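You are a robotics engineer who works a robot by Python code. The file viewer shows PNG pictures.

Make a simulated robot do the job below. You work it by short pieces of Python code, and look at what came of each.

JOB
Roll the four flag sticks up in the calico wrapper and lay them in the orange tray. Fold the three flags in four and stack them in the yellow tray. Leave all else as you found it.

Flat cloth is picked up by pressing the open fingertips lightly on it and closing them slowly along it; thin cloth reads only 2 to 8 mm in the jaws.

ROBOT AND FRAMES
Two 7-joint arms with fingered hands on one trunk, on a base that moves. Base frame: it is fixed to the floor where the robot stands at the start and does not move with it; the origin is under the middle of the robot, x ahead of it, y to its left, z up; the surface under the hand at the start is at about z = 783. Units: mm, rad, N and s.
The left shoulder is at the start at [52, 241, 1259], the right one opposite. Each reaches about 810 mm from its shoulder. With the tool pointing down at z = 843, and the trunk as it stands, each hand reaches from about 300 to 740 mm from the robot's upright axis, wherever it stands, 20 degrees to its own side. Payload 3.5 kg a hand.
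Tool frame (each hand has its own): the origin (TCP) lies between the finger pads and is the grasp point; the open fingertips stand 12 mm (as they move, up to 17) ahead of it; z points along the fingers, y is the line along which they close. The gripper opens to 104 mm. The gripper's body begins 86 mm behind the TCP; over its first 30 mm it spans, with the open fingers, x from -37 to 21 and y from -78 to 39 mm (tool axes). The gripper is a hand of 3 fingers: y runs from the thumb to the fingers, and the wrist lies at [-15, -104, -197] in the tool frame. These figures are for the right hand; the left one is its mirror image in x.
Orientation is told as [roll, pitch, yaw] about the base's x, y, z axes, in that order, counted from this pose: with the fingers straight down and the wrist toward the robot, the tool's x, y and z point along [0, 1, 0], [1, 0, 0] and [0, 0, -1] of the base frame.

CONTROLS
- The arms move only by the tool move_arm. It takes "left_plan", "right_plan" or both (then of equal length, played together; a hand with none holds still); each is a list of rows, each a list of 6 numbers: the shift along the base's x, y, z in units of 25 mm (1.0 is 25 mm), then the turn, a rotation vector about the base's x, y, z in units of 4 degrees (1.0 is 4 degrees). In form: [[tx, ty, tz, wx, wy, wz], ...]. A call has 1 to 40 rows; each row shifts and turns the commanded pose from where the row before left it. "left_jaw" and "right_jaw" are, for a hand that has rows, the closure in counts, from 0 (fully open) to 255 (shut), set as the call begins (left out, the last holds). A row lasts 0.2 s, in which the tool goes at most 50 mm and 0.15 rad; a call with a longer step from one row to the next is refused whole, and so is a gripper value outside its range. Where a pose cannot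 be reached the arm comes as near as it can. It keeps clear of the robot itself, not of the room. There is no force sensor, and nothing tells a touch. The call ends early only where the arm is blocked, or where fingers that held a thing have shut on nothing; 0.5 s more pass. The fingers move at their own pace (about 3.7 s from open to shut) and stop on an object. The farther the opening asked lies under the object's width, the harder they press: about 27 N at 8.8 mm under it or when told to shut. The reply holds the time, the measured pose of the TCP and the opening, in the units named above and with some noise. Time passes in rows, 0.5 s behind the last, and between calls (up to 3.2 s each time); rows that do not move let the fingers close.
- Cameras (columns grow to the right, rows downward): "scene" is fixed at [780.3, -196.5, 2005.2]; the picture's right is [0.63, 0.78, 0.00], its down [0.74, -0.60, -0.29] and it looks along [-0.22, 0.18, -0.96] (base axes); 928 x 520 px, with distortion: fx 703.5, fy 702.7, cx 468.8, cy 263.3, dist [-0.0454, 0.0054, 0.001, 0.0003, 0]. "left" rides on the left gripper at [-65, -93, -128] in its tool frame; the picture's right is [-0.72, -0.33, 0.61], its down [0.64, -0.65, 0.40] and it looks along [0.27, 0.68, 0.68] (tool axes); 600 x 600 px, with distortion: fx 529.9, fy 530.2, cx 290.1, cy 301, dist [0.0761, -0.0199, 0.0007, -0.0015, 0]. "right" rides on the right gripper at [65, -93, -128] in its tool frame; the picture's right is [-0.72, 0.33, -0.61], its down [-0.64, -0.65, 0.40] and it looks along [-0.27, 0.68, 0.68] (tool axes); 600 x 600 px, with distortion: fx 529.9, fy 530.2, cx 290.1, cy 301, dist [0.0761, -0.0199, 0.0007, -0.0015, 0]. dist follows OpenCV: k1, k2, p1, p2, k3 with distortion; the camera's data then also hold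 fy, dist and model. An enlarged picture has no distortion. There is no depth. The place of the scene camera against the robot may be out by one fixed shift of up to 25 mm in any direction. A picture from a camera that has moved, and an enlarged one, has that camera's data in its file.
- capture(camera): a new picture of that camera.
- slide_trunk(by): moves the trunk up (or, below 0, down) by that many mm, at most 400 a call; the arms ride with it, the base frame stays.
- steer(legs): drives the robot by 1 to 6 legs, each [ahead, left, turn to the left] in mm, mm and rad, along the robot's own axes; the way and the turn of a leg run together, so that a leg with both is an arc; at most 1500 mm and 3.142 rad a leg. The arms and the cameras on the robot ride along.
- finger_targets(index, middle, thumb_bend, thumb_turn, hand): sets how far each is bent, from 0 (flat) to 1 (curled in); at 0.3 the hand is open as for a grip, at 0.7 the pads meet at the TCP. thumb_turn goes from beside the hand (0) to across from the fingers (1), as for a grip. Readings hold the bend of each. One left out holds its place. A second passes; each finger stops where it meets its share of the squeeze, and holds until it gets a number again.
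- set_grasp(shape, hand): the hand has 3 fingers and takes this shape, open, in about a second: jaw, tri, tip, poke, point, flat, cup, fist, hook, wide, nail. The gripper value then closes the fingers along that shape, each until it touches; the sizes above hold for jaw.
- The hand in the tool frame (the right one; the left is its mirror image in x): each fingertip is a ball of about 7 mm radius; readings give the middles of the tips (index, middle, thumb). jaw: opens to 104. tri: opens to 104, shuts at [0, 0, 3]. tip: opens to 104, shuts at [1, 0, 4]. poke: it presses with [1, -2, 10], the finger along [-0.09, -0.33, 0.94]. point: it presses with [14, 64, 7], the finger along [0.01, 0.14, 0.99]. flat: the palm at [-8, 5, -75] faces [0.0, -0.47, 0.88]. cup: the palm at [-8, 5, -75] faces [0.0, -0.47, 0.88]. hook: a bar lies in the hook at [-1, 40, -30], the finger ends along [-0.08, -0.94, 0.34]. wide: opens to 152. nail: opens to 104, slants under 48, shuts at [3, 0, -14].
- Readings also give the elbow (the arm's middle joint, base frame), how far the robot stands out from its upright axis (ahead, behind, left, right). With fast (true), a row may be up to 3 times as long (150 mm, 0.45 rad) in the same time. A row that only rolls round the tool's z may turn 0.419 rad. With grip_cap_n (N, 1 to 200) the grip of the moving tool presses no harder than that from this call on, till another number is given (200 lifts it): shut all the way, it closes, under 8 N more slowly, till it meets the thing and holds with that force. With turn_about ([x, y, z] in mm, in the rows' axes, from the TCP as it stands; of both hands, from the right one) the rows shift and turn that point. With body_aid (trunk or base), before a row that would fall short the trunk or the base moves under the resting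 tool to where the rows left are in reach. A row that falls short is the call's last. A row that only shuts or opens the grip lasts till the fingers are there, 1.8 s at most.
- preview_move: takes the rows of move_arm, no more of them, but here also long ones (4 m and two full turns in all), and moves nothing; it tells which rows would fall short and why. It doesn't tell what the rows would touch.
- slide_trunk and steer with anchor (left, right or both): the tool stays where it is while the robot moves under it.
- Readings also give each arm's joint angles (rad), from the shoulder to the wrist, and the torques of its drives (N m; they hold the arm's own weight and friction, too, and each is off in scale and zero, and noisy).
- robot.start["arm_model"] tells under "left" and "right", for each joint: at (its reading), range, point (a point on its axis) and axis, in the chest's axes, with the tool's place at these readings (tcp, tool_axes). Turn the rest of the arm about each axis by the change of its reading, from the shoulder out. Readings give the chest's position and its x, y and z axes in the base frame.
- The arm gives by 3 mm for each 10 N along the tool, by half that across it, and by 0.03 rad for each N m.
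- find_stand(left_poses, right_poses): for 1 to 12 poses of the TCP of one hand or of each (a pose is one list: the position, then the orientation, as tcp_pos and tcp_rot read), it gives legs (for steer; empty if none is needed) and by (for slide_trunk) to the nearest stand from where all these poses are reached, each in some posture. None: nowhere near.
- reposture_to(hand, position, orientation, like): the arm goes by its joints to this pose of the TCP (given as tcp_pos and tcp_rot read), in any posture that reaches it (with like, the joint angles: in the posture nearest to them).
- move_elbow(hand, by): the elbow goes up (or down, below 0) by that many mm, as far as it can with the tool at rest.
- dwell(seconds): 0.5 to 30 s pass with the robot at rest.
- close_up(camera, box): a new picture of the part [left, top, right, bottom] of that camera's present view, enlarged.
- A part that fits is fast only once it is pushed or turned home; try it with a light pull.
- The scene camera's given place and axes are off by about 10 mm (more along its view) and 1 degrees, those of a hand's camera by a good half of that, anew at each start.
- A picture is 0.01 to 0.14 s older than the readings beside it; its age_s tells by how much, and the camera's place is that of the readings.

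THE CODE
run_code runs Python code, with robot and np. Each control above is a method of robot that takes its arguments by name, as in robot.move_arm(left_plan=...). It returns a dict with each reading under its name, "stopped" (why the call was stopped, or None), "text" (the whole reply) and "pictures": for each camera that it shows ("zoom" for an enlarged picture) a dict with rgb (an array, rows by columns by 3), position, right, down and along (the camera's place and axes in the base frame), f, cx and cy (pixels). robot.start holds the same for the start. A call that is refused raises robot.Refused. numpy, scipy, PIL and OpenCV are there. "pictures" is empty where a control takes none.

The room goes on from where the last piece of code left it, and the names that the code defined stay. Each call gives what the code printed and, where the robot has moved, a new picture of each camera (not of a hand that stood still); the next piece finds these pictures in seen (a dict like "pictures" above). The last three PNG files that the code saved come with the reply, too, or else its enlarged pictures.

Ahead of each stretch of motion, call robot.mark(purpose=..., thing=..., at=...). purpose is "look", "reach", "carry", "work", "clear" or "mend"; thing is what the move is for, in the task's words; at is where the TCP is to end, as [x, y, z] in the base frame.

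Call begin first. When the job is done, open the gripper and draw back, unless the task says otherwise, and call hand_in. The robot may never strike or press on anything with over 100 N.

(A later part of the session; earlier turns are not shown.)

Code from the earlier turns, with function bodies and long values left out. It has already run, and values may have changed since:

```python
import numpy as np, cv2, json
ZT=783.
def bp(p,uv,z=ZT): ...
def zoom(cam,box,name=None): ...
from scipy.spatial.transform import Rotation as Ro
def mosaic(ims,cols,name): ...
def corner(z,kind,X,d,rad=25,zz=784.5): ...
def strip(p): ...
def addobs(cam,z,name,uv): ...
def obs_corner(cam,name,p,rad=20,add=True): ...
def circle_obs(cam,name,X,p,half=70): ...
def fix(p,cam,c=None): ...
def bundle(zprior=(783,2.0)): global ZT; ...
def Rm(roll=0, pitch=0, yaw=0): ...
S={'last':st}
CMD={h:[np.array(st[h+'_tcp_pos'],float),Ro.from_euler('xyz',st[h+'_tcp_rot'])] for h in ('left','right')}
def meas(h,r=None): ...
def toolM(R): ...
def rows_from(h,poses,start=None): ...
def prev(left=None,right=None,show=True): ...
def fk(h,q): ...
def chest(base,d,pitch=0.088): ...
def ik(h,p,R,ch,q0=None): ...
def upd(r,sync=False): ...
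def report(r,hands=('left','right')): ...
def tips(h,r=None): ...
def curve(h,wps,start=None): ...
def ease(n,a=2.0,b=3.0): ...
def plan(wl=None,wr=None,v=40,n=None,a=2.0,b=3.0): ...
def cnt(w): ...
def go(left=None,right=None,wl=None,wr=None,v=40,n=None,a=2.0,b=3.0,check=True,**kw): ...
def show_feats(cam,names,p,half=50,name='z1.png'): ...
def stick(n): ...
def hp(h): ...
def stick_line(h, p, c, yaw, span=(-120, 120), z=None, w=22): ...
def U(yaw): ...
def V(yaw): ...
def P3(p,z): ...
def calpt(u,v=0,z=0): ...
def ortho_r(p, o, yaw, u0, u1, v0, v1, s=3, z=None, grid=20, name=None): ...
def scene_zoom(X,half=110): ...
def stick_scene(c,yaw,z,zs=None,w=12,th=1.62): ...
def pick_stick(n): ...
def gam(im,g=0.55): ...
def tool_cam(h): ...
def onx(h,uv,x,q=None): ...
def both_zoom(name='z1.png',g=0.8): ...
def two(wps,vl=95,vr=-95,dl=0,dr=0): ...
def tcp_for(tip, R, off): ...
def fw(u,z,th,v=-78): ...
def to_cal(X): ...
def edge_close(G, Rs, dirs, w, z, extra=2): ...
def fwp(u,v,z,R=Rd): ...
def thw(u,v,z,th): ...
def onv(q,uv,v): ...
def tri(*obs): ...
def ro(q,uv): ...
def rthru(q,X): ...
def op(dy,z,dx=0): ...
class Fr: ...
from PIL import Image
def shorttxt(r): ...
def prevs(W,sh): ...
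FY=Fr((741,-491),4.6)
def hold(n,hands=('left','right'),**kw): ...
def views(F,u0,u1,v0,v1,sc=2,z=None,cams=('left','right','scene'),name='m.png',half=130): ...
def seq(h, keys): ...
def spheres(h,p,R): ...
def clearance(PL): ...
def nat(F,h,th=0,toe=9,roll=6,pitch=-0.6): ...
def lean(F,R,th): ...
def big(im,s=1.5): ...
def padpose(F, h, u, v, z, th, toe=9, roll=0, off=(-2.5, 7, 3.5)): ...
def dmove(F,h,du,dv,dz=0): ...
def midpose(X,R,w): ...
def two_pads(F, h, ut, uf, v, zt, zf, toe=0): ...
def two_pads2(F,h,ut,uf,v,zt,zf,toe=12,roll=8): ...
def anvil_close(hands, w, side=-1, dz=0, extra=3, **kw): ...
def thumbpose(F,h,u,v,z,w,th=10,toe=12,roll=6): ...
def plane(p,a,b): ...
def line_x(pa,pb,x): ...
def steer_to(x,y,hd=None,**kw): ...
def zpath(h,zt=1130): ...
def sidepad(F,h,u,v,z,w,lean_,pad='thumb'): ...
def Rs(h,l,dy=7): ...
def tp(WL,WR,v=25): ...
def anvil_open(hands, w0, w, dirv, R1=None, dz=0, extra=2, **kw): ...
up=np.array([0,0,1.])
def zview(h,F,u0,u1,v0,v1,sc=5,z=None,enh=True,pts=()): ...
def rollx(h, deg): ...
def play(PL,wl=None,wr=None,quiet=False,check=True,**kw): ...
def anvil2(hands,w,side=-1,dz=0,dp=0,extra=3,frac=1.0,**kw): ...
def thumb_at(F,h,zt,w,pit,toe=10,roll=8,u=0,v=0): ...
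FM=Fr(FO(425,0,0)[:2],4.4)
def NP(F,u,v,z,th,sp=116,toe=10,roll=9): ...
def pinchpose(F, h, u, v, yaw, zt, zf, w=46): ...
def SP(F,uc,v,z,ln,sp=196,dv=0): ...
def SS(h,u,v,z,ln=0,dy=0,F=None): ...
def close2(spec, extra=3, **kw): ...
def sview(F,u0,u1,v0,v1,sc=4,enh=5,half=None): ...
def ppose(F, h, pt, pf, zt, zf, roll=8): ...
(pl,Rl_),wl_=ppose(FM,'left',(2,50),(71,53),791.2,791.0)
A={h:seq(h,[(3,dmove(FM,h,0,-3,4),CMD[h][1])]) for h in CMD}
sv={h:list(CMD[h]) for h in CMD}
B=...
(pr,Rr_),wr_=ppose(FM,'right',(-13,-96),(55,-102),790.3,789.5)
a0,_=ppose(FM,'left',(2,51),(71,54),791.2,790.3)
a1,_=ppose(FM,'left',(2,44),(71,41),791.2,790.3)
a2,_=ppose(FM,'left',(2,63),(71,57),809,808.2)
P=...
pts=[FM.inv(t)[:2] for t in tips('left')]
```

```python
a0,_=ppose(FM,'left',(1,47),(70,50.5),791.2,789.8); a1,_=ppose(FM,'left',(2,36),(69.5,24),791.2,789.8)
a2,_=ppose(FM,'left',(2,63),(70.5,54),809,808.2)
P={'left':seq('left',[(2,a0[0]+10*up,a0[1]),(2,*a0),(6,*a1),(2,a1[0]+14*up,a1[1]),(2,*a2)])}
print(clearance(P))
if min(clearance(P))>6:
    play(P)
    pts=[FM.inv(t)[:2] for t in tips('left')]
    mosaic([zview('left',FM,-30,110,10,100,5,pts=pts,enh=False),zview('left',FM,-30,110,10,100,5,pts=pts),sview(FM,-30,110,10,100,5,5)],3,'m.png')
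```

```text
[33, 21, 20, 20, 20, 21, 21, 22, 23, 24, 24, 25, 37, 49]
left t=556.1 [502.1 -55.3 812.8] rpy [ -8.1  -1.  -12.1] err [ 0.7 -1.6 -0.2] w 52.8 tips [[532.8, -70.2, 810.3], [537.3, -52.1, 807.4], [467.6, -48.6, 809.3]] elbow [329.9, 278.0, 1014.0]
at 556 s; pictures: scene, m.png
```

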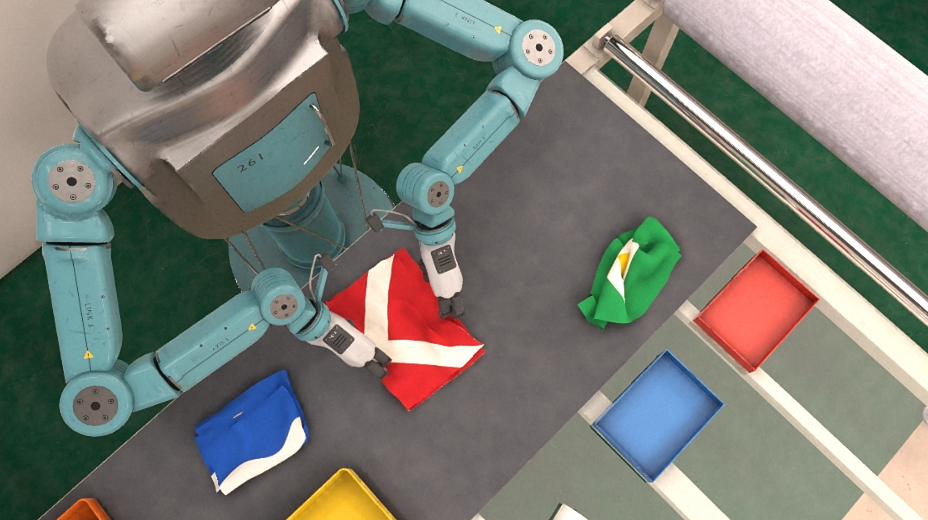

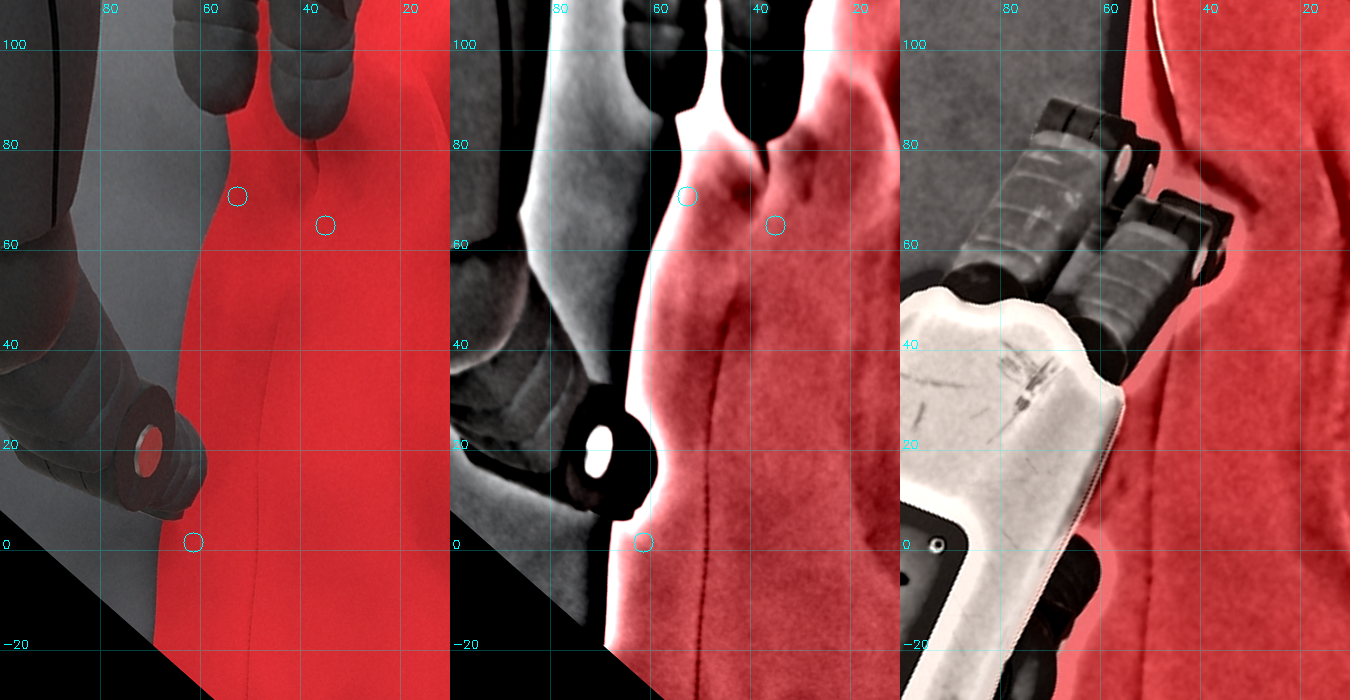

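```python
(pl,Rl_),wl_=ppose(FM,'left',(2,58.5),(70,49),789.4,788.6)
robot.mark(purpose='reach',thing='red flag',at=[float(x) for x in pl])
play({'left':seq('left',[(1,pl+12*up,Rl_),(3,pl,Rl_)])})
for h in('left','right'): print(h,np.round([FM.inv(t) for t in tips(h)],1).tolist(),S['last'][h+'_fingertips'])
```

```text
left t=557.4 [502.9 -60.1 796.1] rpy [ -8.   -1.2 -12.6] err [ 1.4 -1.7  2.7] w 52.8 tips [[533.5, -75.3, 793.7], [538.3, -57.4, 792.7], [468.5, -53.1, 792.4]] elbow [328.0, 273.0, 1003.9]
left [[65.1, 29.7, 793.7], [71.3, 47.1, 792.7], [2.0, 56.8, 792.4]] [[-7.6, 33.1, 4.2], [10.8, 33.9, 2.6], [-0.3, -35.2, 3.0]]
right [[54.1, -87.1, 794.7], [54.6, -104.7, 792.2], [-13.4, -97.3, 794.5]] [[5.5, 33.3, 3.6], [-12.2, 32.5, 3.6], [0.4, -34.8, 1.3]]
at 557 s; pictures: scene, left
```

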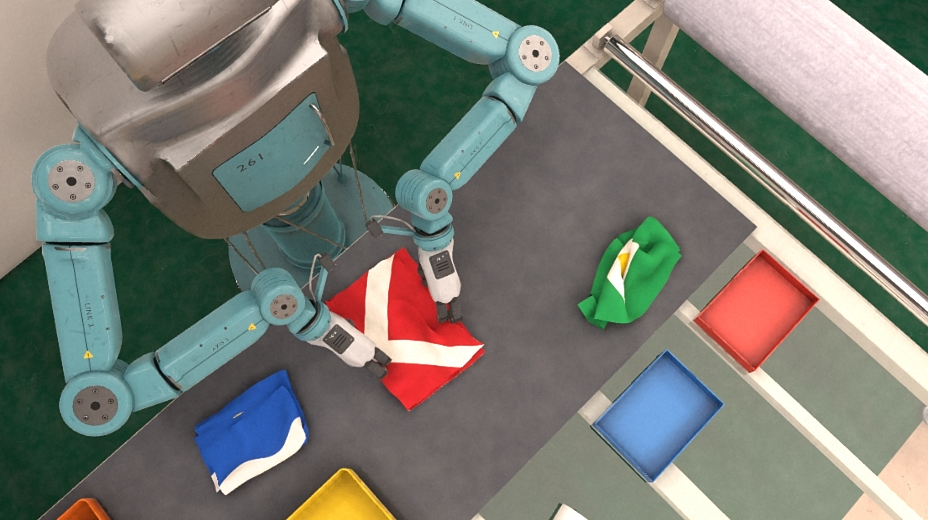

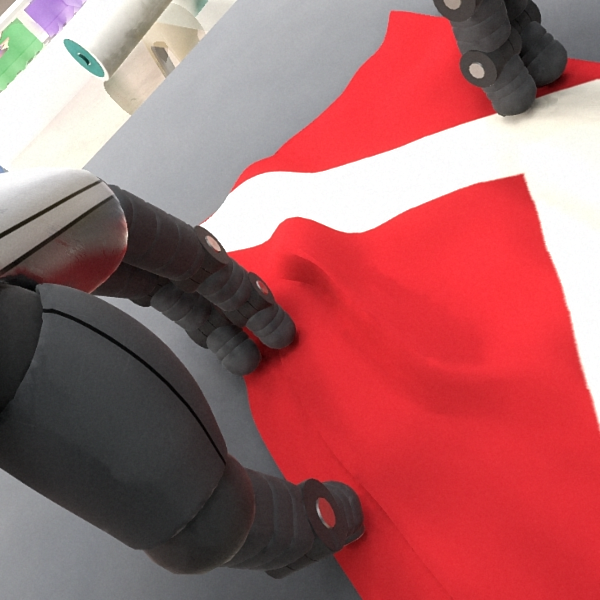

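```python
robot.mark(purpose='work',thing='red flag',at=[float(x) for x in FM(36,50,830)])
close2({'left':(53,0,0,0,0),'right':(53,0,0,0.8,0.8)})
print([S['last'][h+'_fingertips'] for h in('left','right')])
z1=zoom('left',[180,280,440,540])['rgb']; z2=zoom('right',[140,280,400,540])['rgb']
s1=FM.view(scene_zoom(FM(30,-20,ZT),130),-110,190,-150,110,sc=2)
go([CMD['left'][0]+35*up],[CMD['right'][0]+35*up],v=10)
z3=zoom('left',[180,280,440,540])['rgb']; z4=zoom('right',[140,280,400,540])['rgb']
s2=FM.view(scene_zoom(FM(30,-20,ZT),130),-110,190,-150,110,sc=2)
mosaic([gam(z1,1.2),gam(z2,1.2),gam(z3,1.2),gam(z4,1.2)],2,'c.png'); mosaic([s1,s2],2,'m.png')
```

```text
left t=560.3 [502.2 -60.1 795.9] rpy [ -8.1  -1.1 -12.7] err [ 0.7 -1.7  2.5] w 6.0 tips [[502.8, -66.9, 793.5], [517.7, -53.1, 791.8], [490.2, -58.9, 792.4]] elbow [328.0, 273.0, 1003.9]
right t=560.3 [ 498.7 -202.7  795.8] rpy [ 8.2 -0.3  9. ] err [ 0.1 -0.7  1.5] w 0.0 tips [[498.7, -196.7, 793.1], [512.2, -210.7, 791.1], [493.8, -204.8, 792.7]] elbow [366.0, -539.0, 1002.0]
[[[-6.1, 2.0, 3.3], [10.8, 13.5, 2.9], [-1.0, -12.0, 3.4]], [[5.5, 0.9, 3.5], [-10.6, 12.1, 3.3], [-1.7, -5.2, 2.9]]]
left t=562.2 [502.3 -60.1 828.6] rpy [ -8.1  -1.  -12.6] err [ 0.8 -1.7  0.2] w 5.6 tips [[503.4, -68.1, 826.0], [515.6, -52.1, 825.4], [493.0, -57.3, 826.2]] elbow [334.0, 275.0, 1018.0]
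right t=562.2 [ 498.9 -203.3  829. ] rpy [ 8.2 -0.1  8.9] err [ 0.3 -1.3 -0.3] w 0.0 tips [[498.9, -197.3, 826.3], [511.7, -212.2, 825.5], [496.5, -206.8, 826.3]] elbow [373.1, -540.0, 1015.0]
at 562 s; pictures: scene, right, left, c.png, m.png
```

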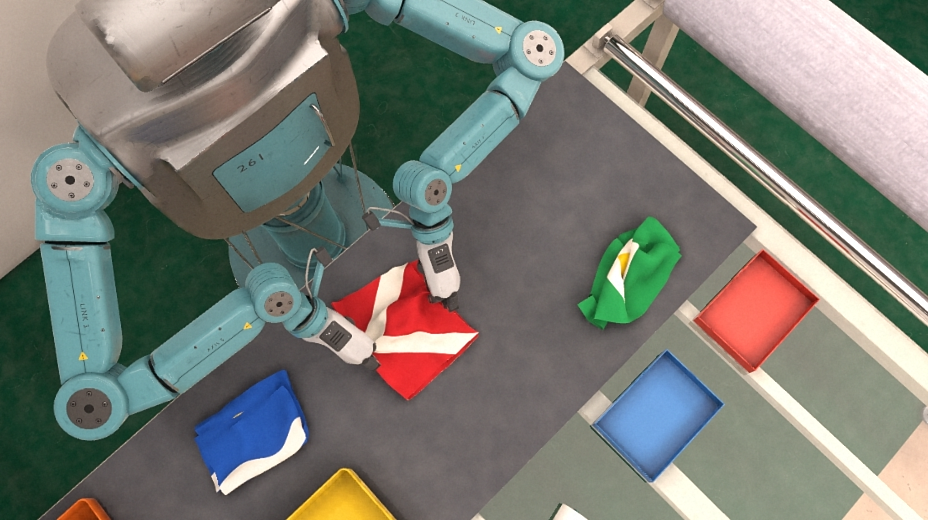

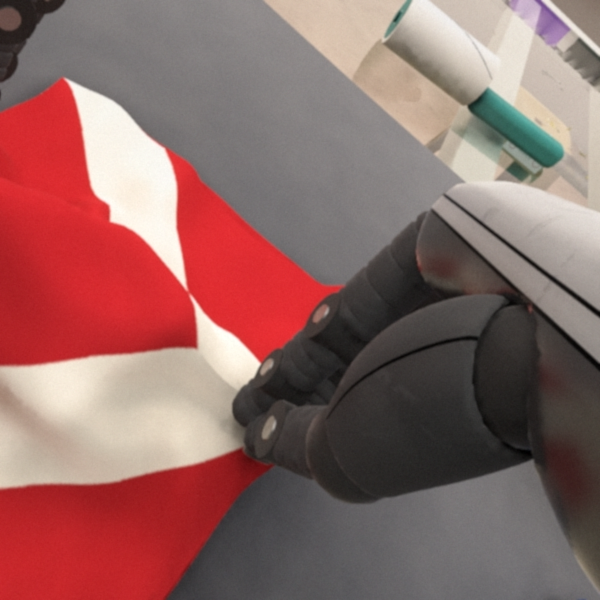

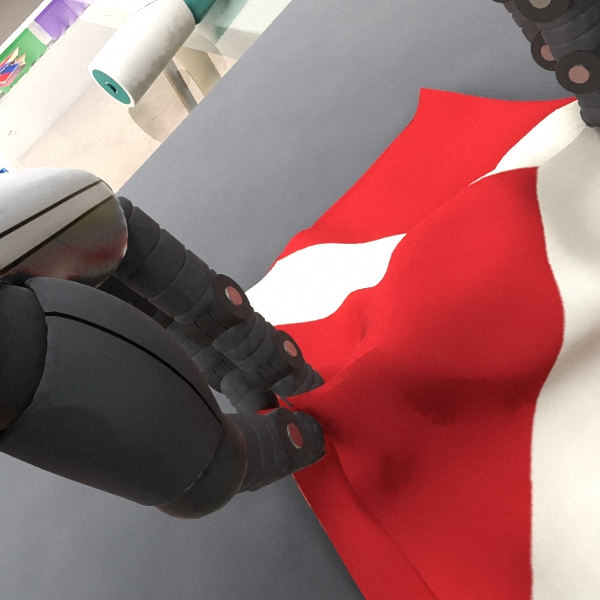

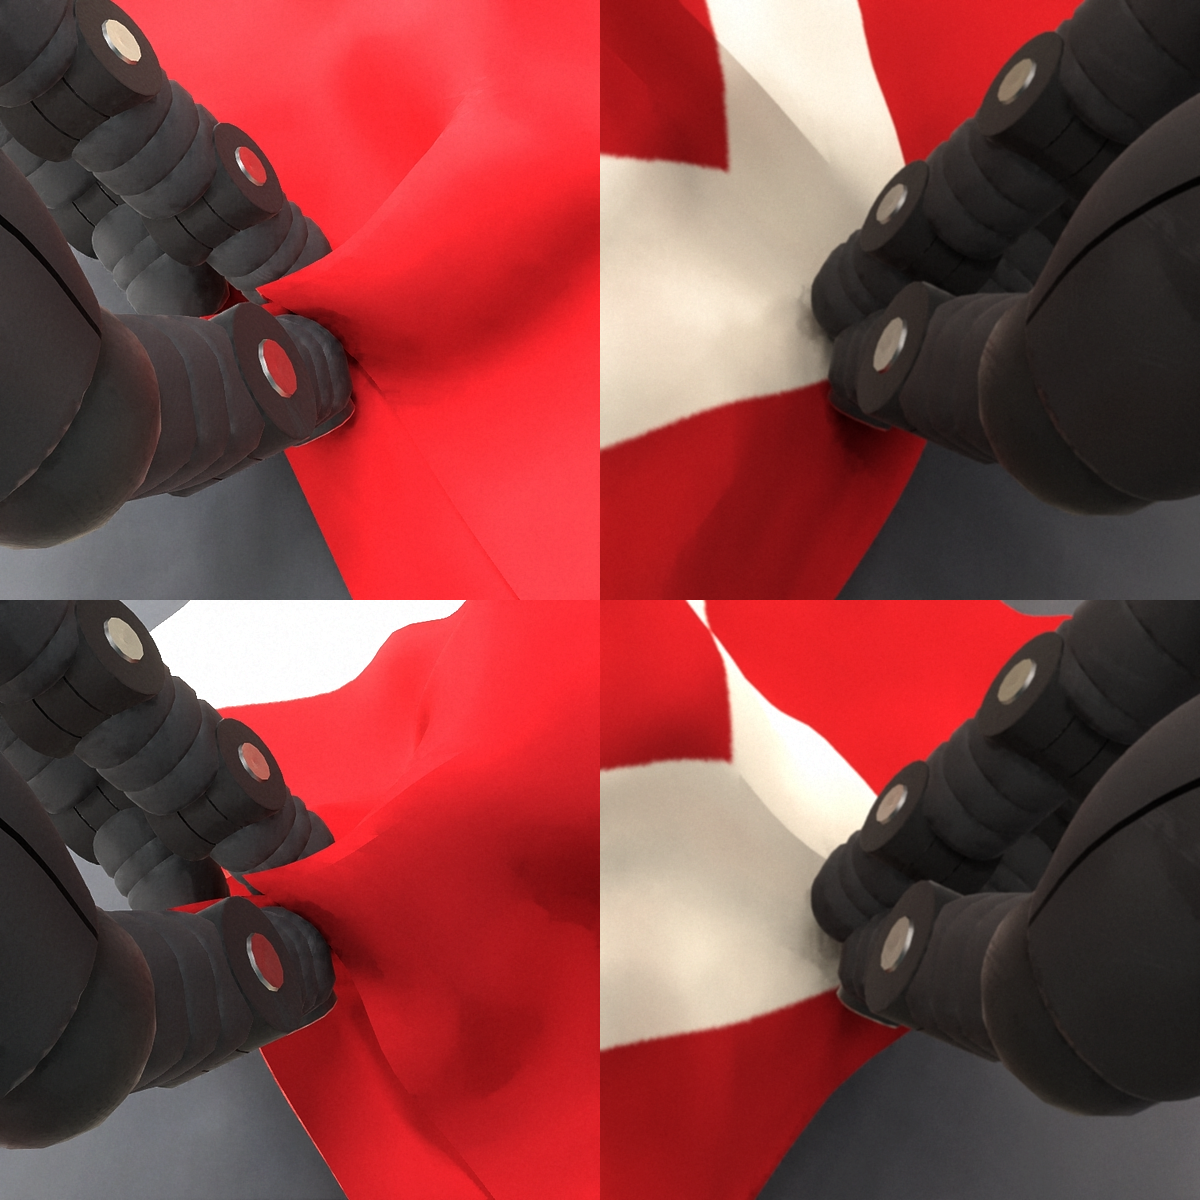

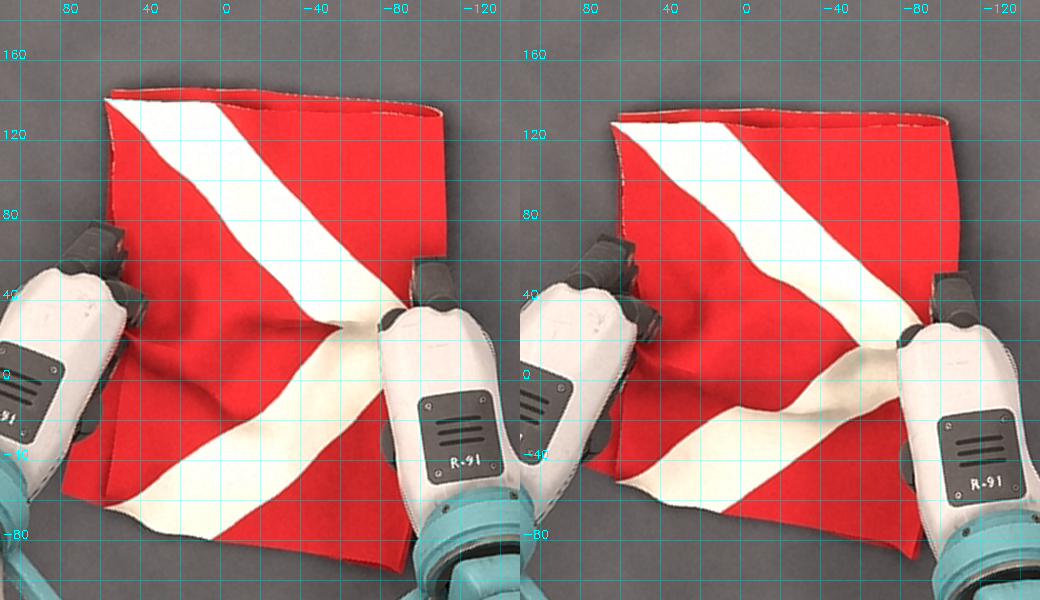

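```python
robot.mark(purpose='carry',thing='red flag',at=[float(x) for x in FY(50,73,805)])
bx,by,bh=S['last']['robot x, y, heading']; FO=Fr((bx,by),np.degrees(bh))
pL=FM.inv(CMD['left'][0]); pR=FM.inv(CMD['right'][0]); print(pL,pR,np.linalg.norm(pL-pR))
RL1=nat(FO,'left',0,10,7,0); RR1=nat(FO,'right',0,8,7,0)
go([(FM(pL[0]+2,pL[1]+1,885),CMD['left'][1]),(FO(470,38,945),RL1)],[(FM(pR[0]+6,pR[1]-1,885),CMD['right'][1]),(FO(470,-108,945),RR1)],v=16)
z=scene_zoom(FO(470,-35,880),70); Image.fromarray(z['rgb']).save('a.png')
```

```text
[ 34.45210582  48.96697678 828.38180814] [ 20.56221896 -93.99183781 829.2818015 ] 143.6348203325603
left t=565.1 [513.5 -70.2 945. ] rpy [-7.   0.3 -6. ] err [ 0.5 -1.1  0. ] w 5.6 tips [[515.5, -77.9, 942.2], [525.8, -60.6, 941.7], [503.9, -68.4, 942.8]] elbow [374.0, 250.0, 1081.0]
right t=565.1 [ 524.3 -215.8  945.1] rpy [ 7.1 -0.2 12.2] err [ 0.7 -1.1  0.1] w 0.0 tips [[523.9, -209.8, 942.3], [537.7, -224.0, 941.9], [522.1, -219.4, 942.5]] elbow [392.0, -547.0, 1077.0]
at 565 s; pictures: scene, right, left, a.png
```

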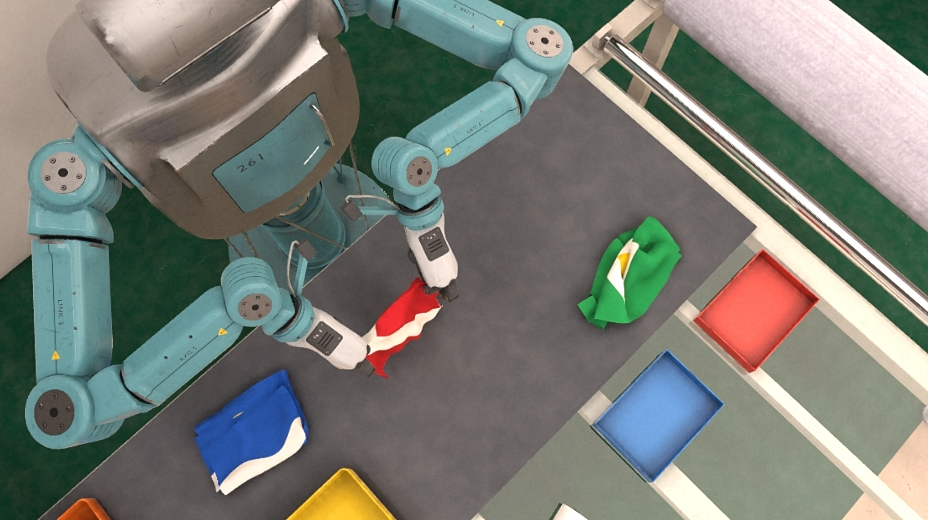

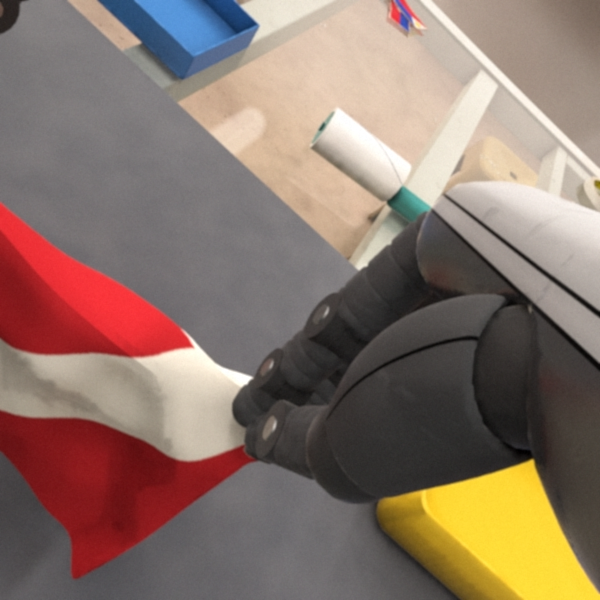

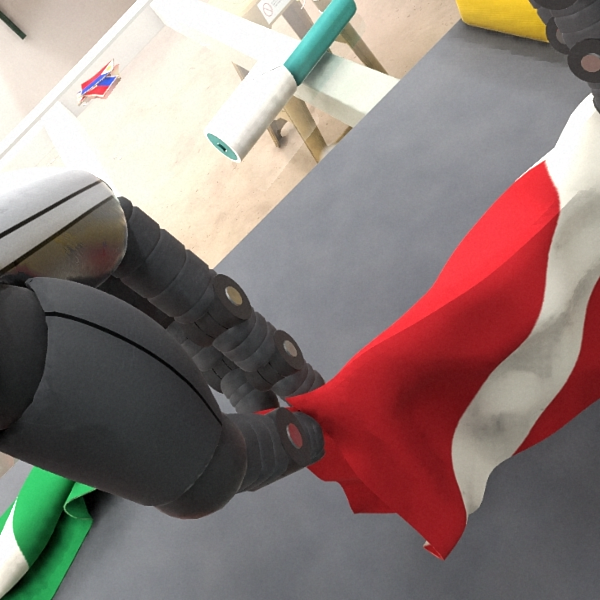

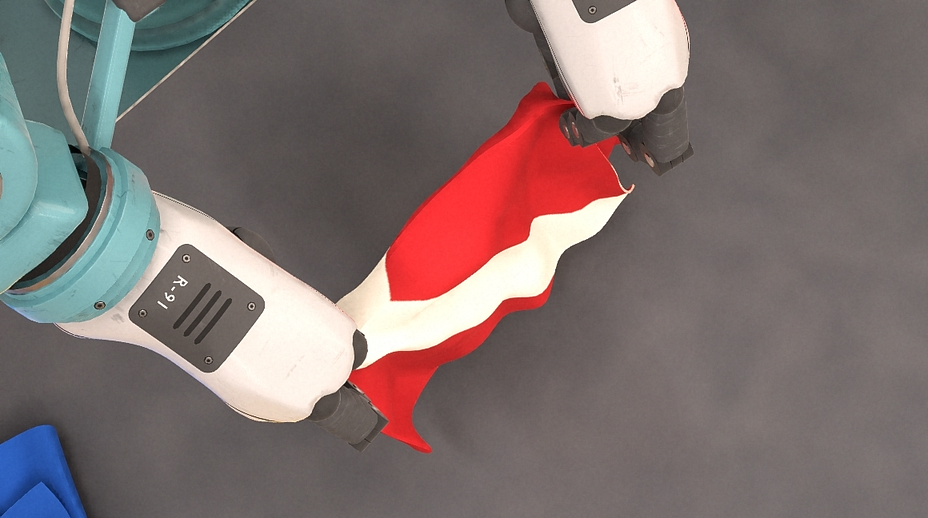

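```python
r=steer_to(75.5,-497,0.073)
print(FY.inv(CMD['left'][0]),FY.inv(CMD['right'][0]))
z=scene_zoom(FY(-120,0,850),130); Image.fromarray(z['rgb']).save('a.png')
```

```text
leg [   2.48 -356.83    0.  ] -> [73.5, -511.2, 0.074] None
left t=568.4 [ 544.  -439.1  945. ] rpy [-7.   0.2 -5.9] err [0. 0. 0.] w 5.6 tips [[546.0, -446.8, 942.2], [556.2, -429.5, 941.7], [534.4, -437.4, 942.8]] elbow [404.0, -120.0, 1081.0]
right t=568.4 [ 553.9 -584.4  944.9] rpy [ 6.9  0.2 12.3] err [0. 0. 0.] w 0.0 tips [[553.5, -578.5, 942.1], [567.3, -592.6, 941.6], [551.7, -588.1, 942.3]] elbow [423.0, -915.0, 1077.0]
[-192.20311488   67.53201188  945.        ] [-193.98790769  -78.09392851  944.9       ]
at 569 s; pictures: scene, right, left, a.png
```

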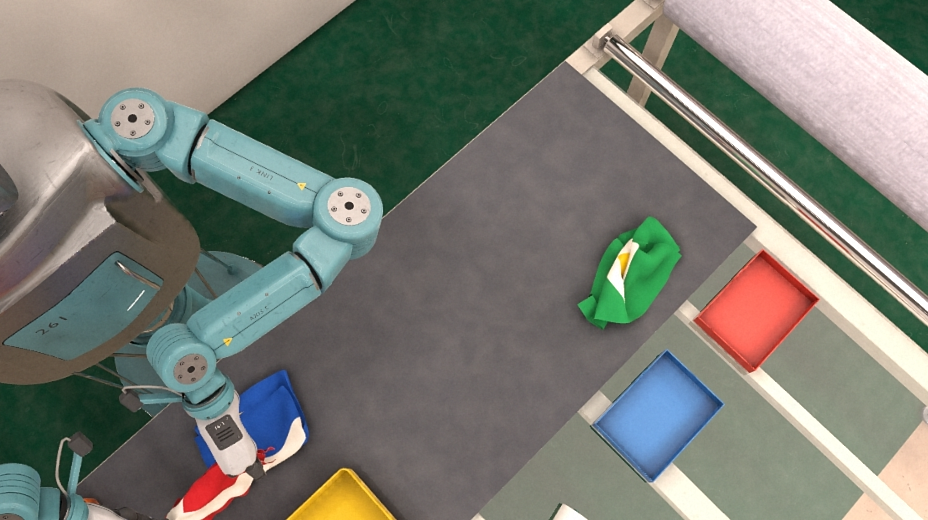

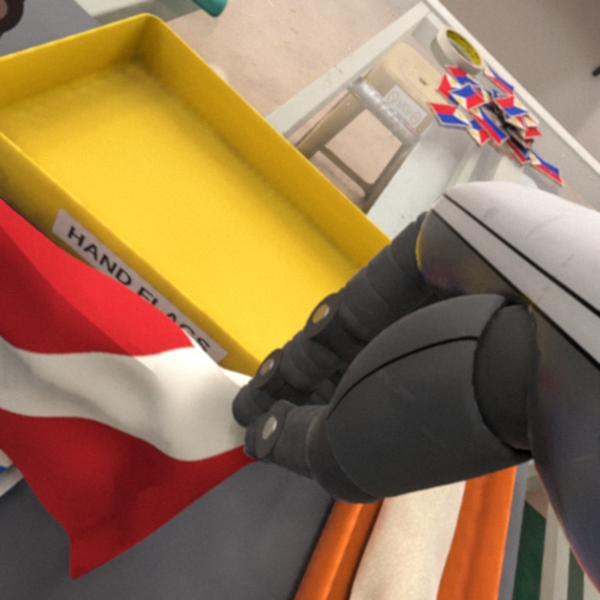

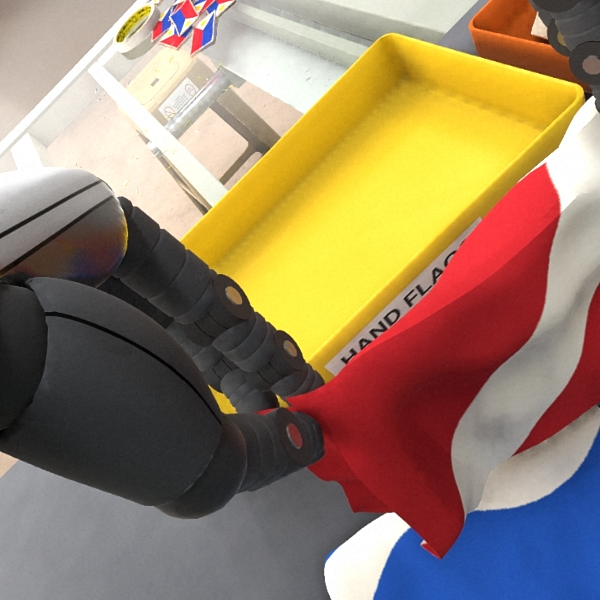

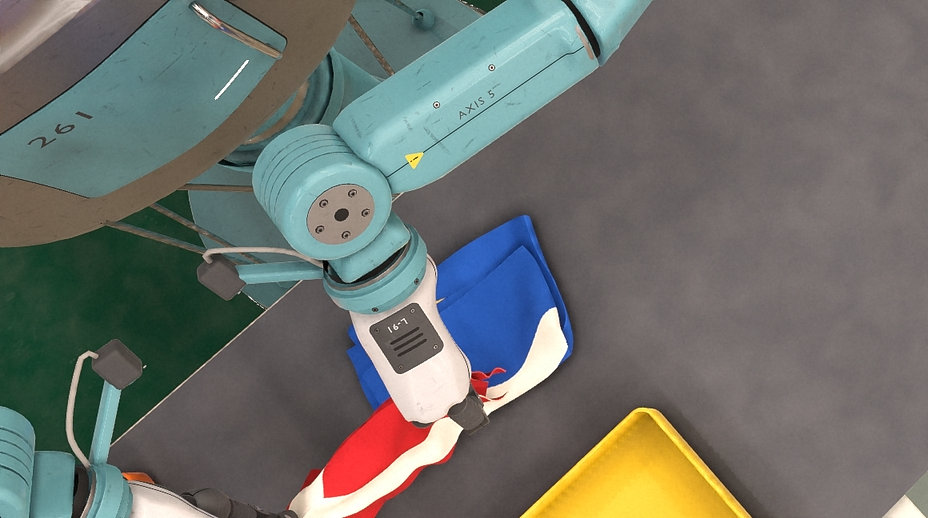

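```python
def NT(u,z,v=0,sp=146,th=0,toe=9,roll=7):
    return (FY(u,v+sp/2,z),nat(FY,'left',th,toe+1,roll,0)),(FY(u,v-sp/2,z),nat(FY,'right',th,toe-1,roll,0))
K=[NT(-150,926),NT(-70,912),NT(-20,886),NT(18,851),NT(48,818),NT(55,805)]
PL,n,t,c=tp([k[0] for k in K],[k[1] for k in K],v=18); print(n,t,c)
if t=='OK':
    play(PL)
    views(FY,-110,110,-160,160,sc=1.9,z=789,cams=('left','right'),half=130)
```

```text
20 OK 34
left t=574.6 [ 791.1 -415.8  809.6] rpy [-7.  -0.9 -5.4] err [ 1.1 -2.   4.6] w 3.0 tips [[793.8, -422.9, 806.6], [801.7, -406.3, 807.1], [781.8, -412.7, 807.2]] elbow [433.0, -264.0, 1047.0]
right t=574.6 [ 801.7 -559.8  808.3] rpy [ 7.1 -0.6 12.7] err [ 0.  -0.4  3.3] w 0.0 tips [[800.2, -553.5, 805.7], [816.1, -567.3, 803.8], [799.6, -562.8, 806.3]] elbow [467.0, -758.0, 1038.0]
at 575 s; pictures: scene, right, left, m.png
```

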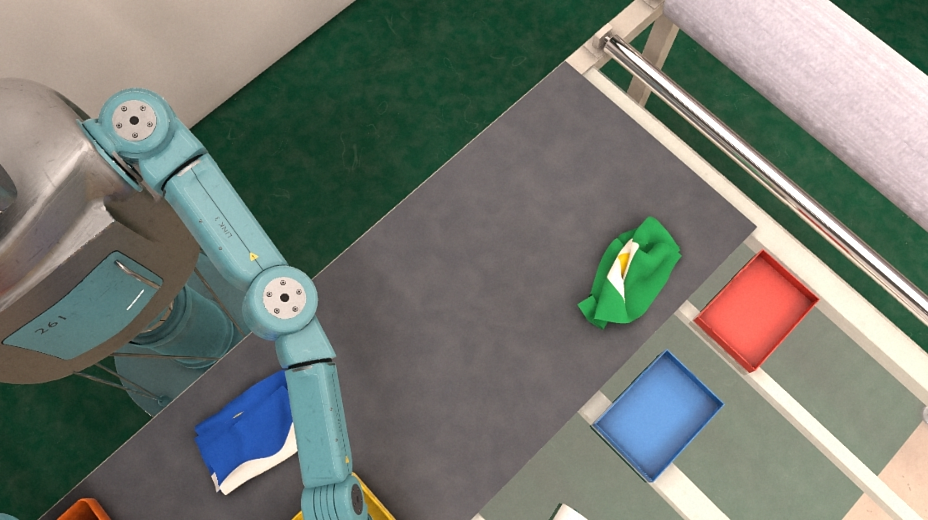

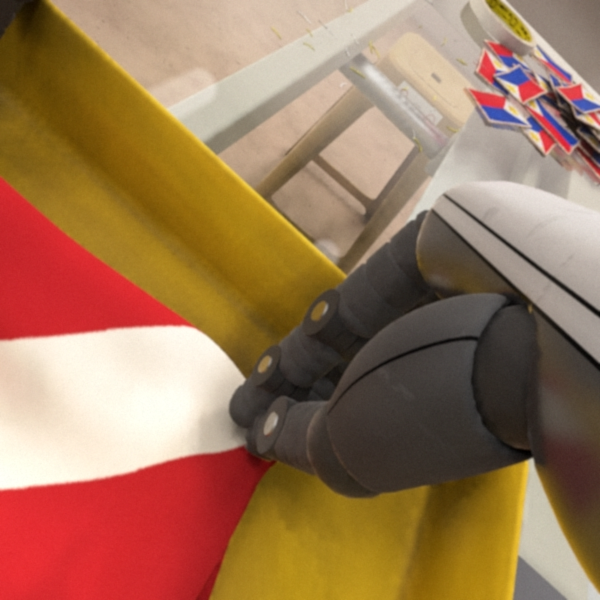

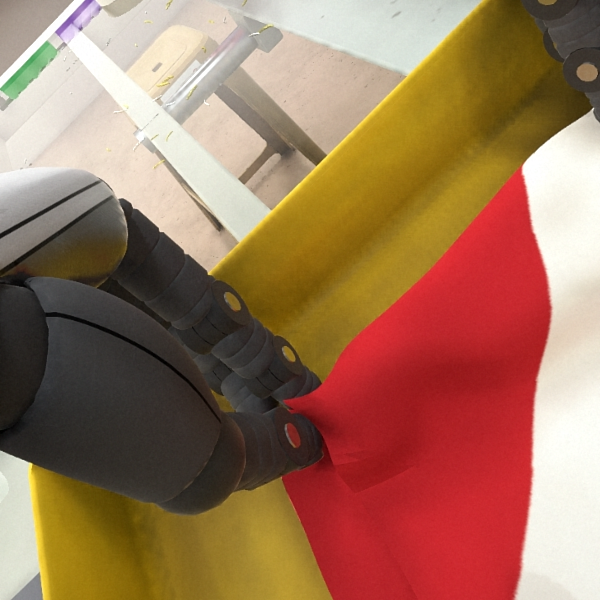

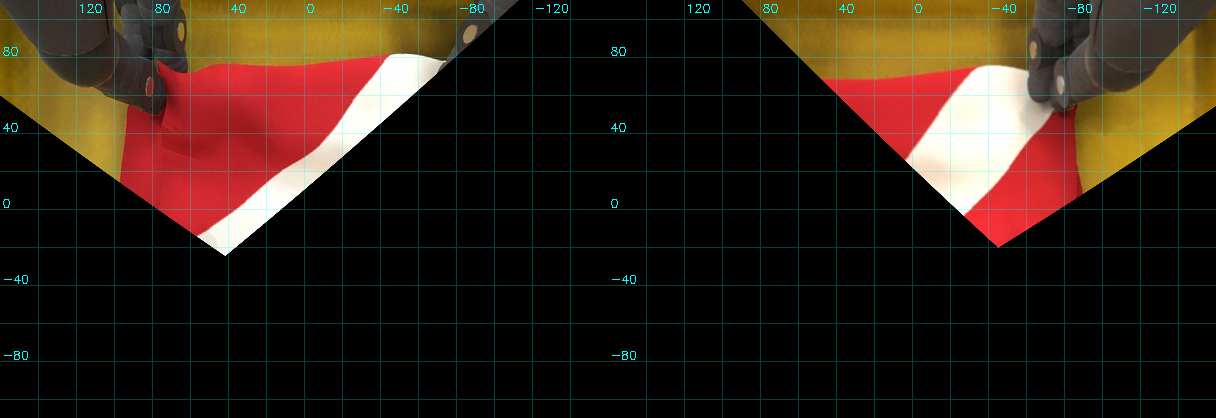

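```python
robot.mark(purpose='clear',thing='red flag',at=[float(x) for x in FY(-90,80,910)])
k0=NT(49,806); k1=NT(35,808); k2=NT(30,845,sp=156); k3=NT(-40,895,sp=170); k4=NT(-85,905,sp=180)
play({'left':seq('left',[(1,*k0[0]),(4,*k1[0]),(2,*k2[0]),(3,*k3[0]),(2,*k4[0])]),'right':seq('right',[(1,*k0[1]),(4,*k1[1]),(2,*k2[1]),(3,*k3[1]),(2,*k4[1])])},wl=26,wr=26)
views(FY,-110,110,-160,160,sc=1.9,z=790,cams=('left','right'),half=130)
```

```text
left t=578.3 [ 649.8 -408.   904.5] rpy [-7.   0.  -5.5] err [ 0.7  0.1 -0.5] w 27.2 tips [[669.8, -416.2, 900.9], [670.9, -399.4, 899.0], [629.2, -406.7, 901.8]] elbow [403.0, -123.0, 1069.0]
right t=578.3 [ 663.6 -588.2  905.2] rpy [ 7.2 -0.1 12.7] err [ 0.1 -0.7  0.2] w 26.2 tips [[682.1, -577.1, 901.5], [685.3, -593.9, 900.4], [643.2, -592.5, 902.2]] elbow [435.0, -892.0, 1064.0]
at 578 s; pictures: scene, right, left, m.png
```

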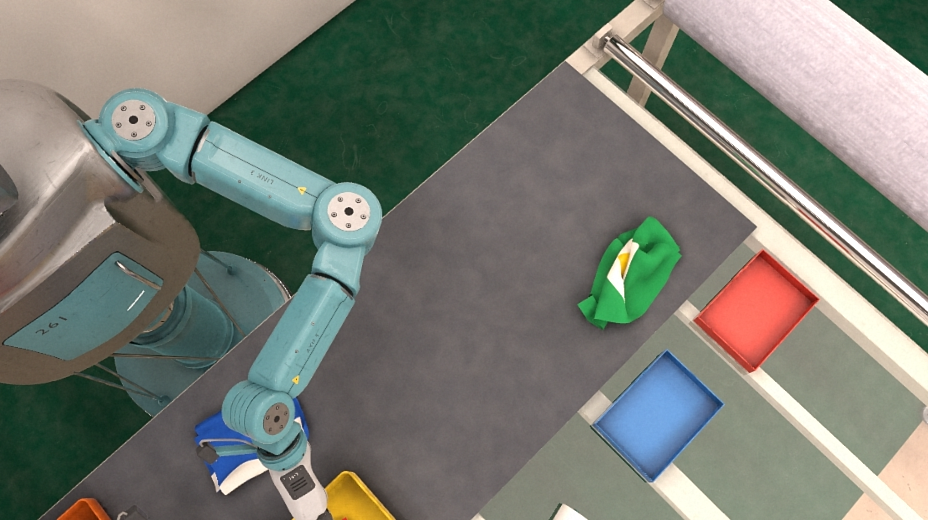

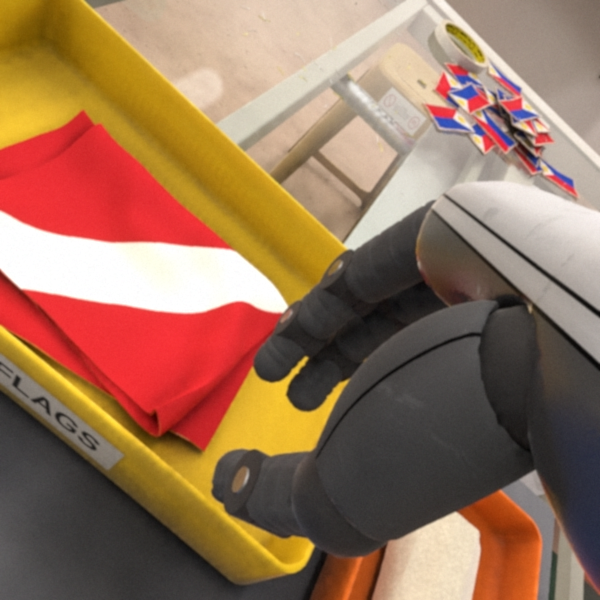

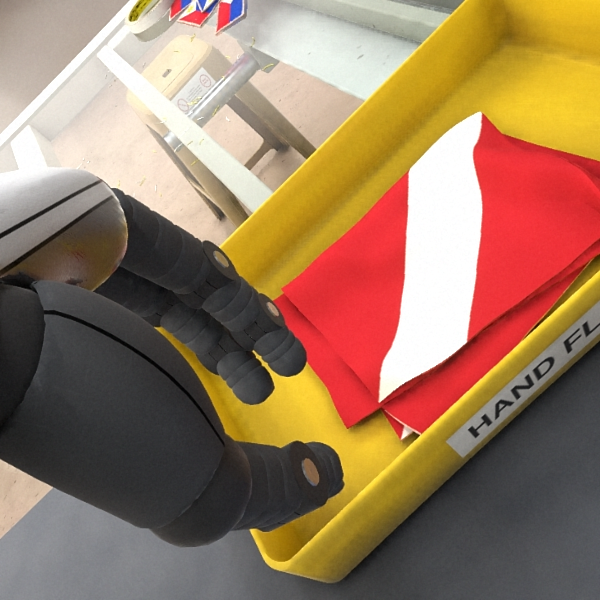

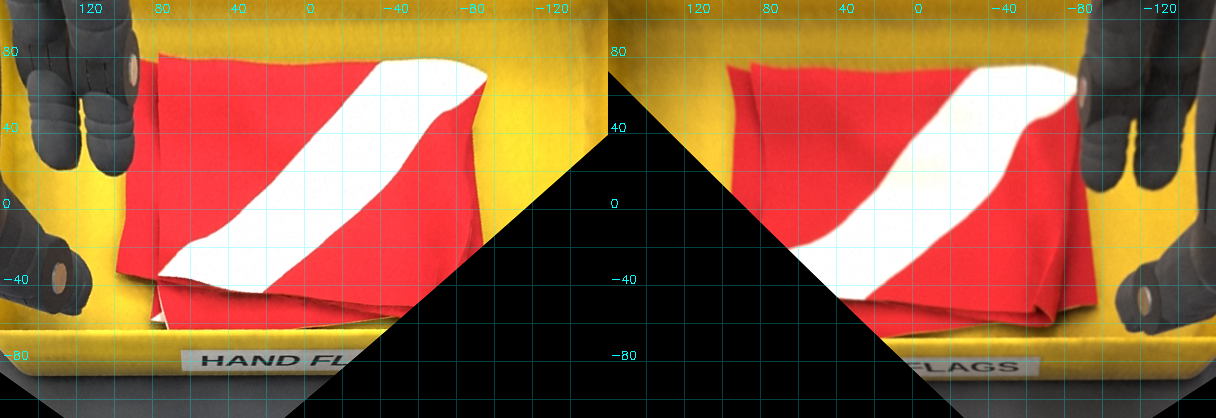

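```python
robot.mark(purpose='work',thing='red flag',at=[float(x) for x in FY(-48,69,800)])
def fp(u,v,z,h='left',th=-18,w=10,F=None): return padpose(F or FY,h,u,v,z,th,toe=8,roll=9,off=(-2.5,7+w/2,3.6))
P={'left':seq('left',[(4,*fp(-12,78,850)),(2,*fp(-8,77.5,812)),(2,*fp(-8,77.5,795.3))])}
print(clearance(P)); play(P,wl=10)
print(np.round([FY.inv(t) for t in tips('left')],1).tolist(),S['last']['left_fingertips'])
```

```text
[69, 76, 89, 103, 101, 96, 95, 95]
left t=580.2 [ 717.7 -415.8  804.5] rpy [-11.3  17.6  -3.7] err [ 1.2 -0.4  1.7] w 8.8 tips [[726.7, -423.6, 798.6], [727.9, -406.1, 795.8], [703.9, -415.1, 805.4]] elbow [431.0, -233.0, 1046.0]
[[-8.9, 68.4, 798.6], [-6.3, 85.7, 795.8], [-30.9, 78.7, 805.4]] [[-6.5, 10.8, 4.1], [11.2, 11.7, 3.3], [0.5, -13.4, 3.3]]
at 580 s; pictures: scene, left
```

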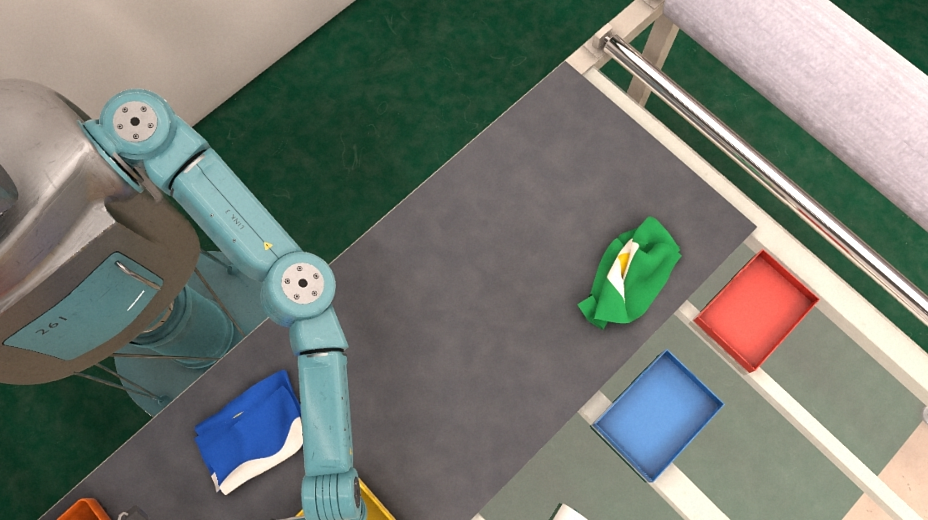

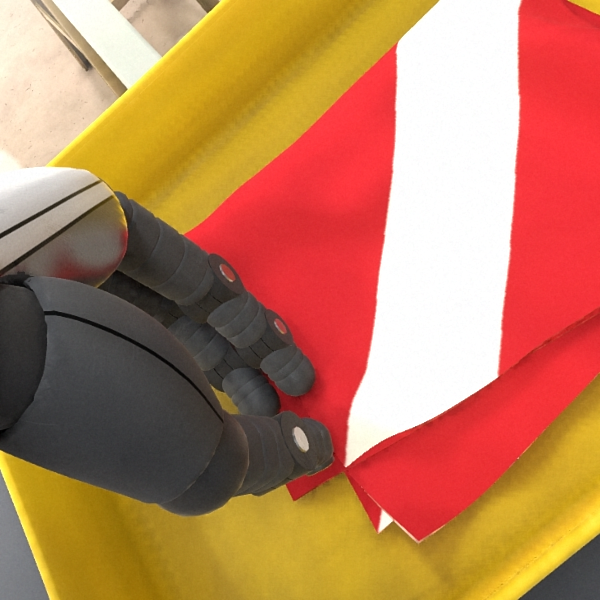

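```python
p=fix(hp('left'),'left'); C=[FY.inv(x)[:2] for x in bp(p,[(345,466),(295,500),(418,542),(380,533)],790)]; print(np.round(C,1).tolist())
tgt=(C[2]+C[3])/2-(C[0]+C[1])/2; print(tgt)
dd=tgt*0.8+np.array([-3,0]); dd[0]=max(dd[0],-30); print(dd)
play({'left':seq('left',[(6,*fp(-8+dd[0],77.5+dd[1],795.3)),(2,*fp(-8+dd[0]-2,77.5+dd[1],815))])})
p=fix(hp('left'),'left'); Image.fromarray(FY.view(p,-100,90,-40,130,sc=3.2,z=790)).save('m.png')
```

```text
[[-37.6, 76.9], [-35.4, 96.8], [-67.2, 72.8], [-59.0, 80.4]]
[-26.59361406 -10.28612931]
[-24.27489125  -8.22890345]
left t=582.2 [ 691.4 -426.   822.4] rpy [-11.7  17.8  -3.8] err [ 0.4 -0.3 -0.1] w 8.4 tips [[700.4, -434.7, 816.2], [701.9, -417.7, 813.4], [677.6, -425.3, 823.3]] elbow [427.0, -205.0, 1049.0]
at 582 s; pictures: scene, left, m.png
```

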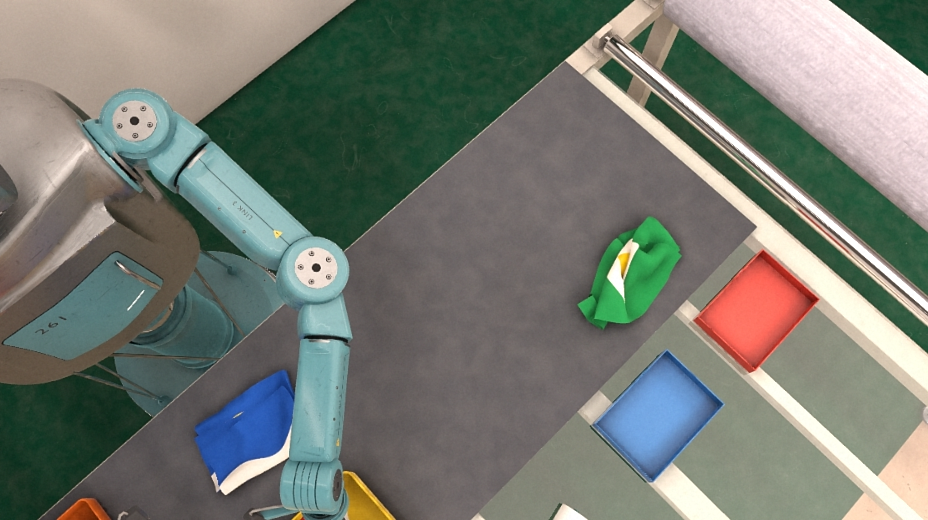

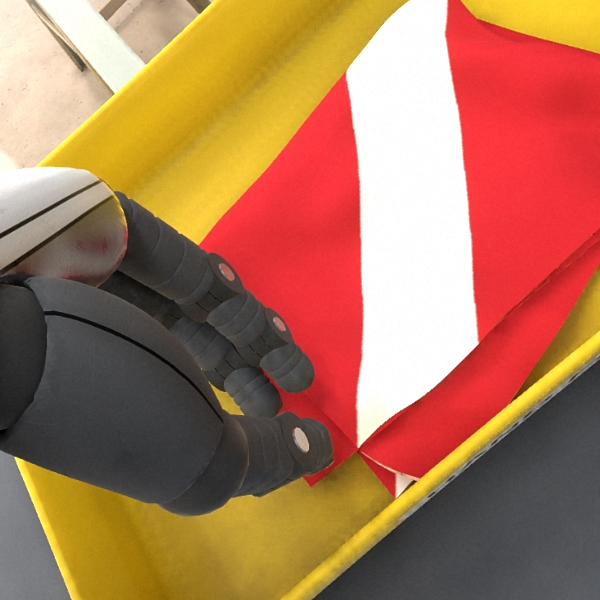

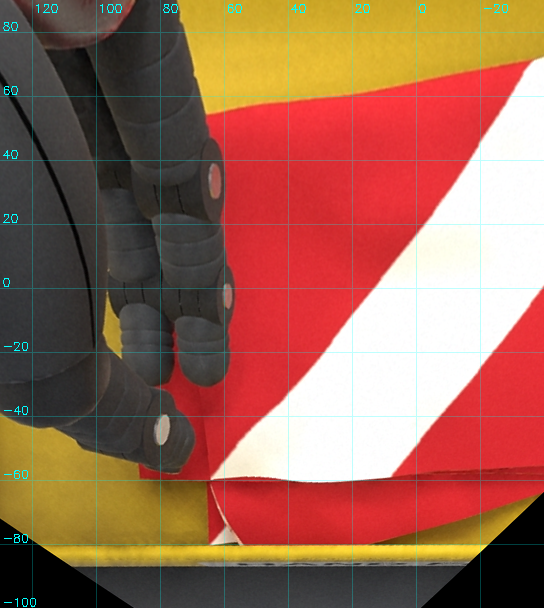

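```python
def sfp(F,h,u,v,z,ln,w=10,dy=0):
    R=Ro.from_rotvec([0,0,np.radians(dy)])*F.side(h,ln,0); o=np.array([-2.5,7+w/2,3.8])*([-1,1,1] if h=='left' else 1)
    return (tcp_for(F(u,v,z),R,o),R)
WL=[(FY(-35,80,850),nat(FY,'left',-10,35,0,0)),sfp(FY,'left',-43,80,825,-16)]
PL=plan(WL,None,v=44); print(clearance(PL)); play(PL)
p=fix(hp('left'),'left'); a=FY.view(p,-100,90,-40,130,sc=3.2,z=790)
q=fix(zoom('scene',[270,430,430,520]),'scene'); b=FY.view(q,-100,90,-40,130,sc=3.2,z=790)
mosaic([a,b],2,'m.png')
```

```text
[95, 94, 96, 101, 109, 118, 113, 108, 103, 99, 96, 95, 95, 95]
left t=585.4 [ 689.5 -405.1  831.5] rpy [  0.   16.1 -85.5] err [ 1.1 -0.6 -0.5] w 8.4 tips [[683.0, -415.0, 824.1], [700.2, -415.0, 824.7], [688.9, -391.3, 832.0]] elbow [440.0, -260.0, 1071.0]
at 585 s; pictures: scene, left, m.png
```

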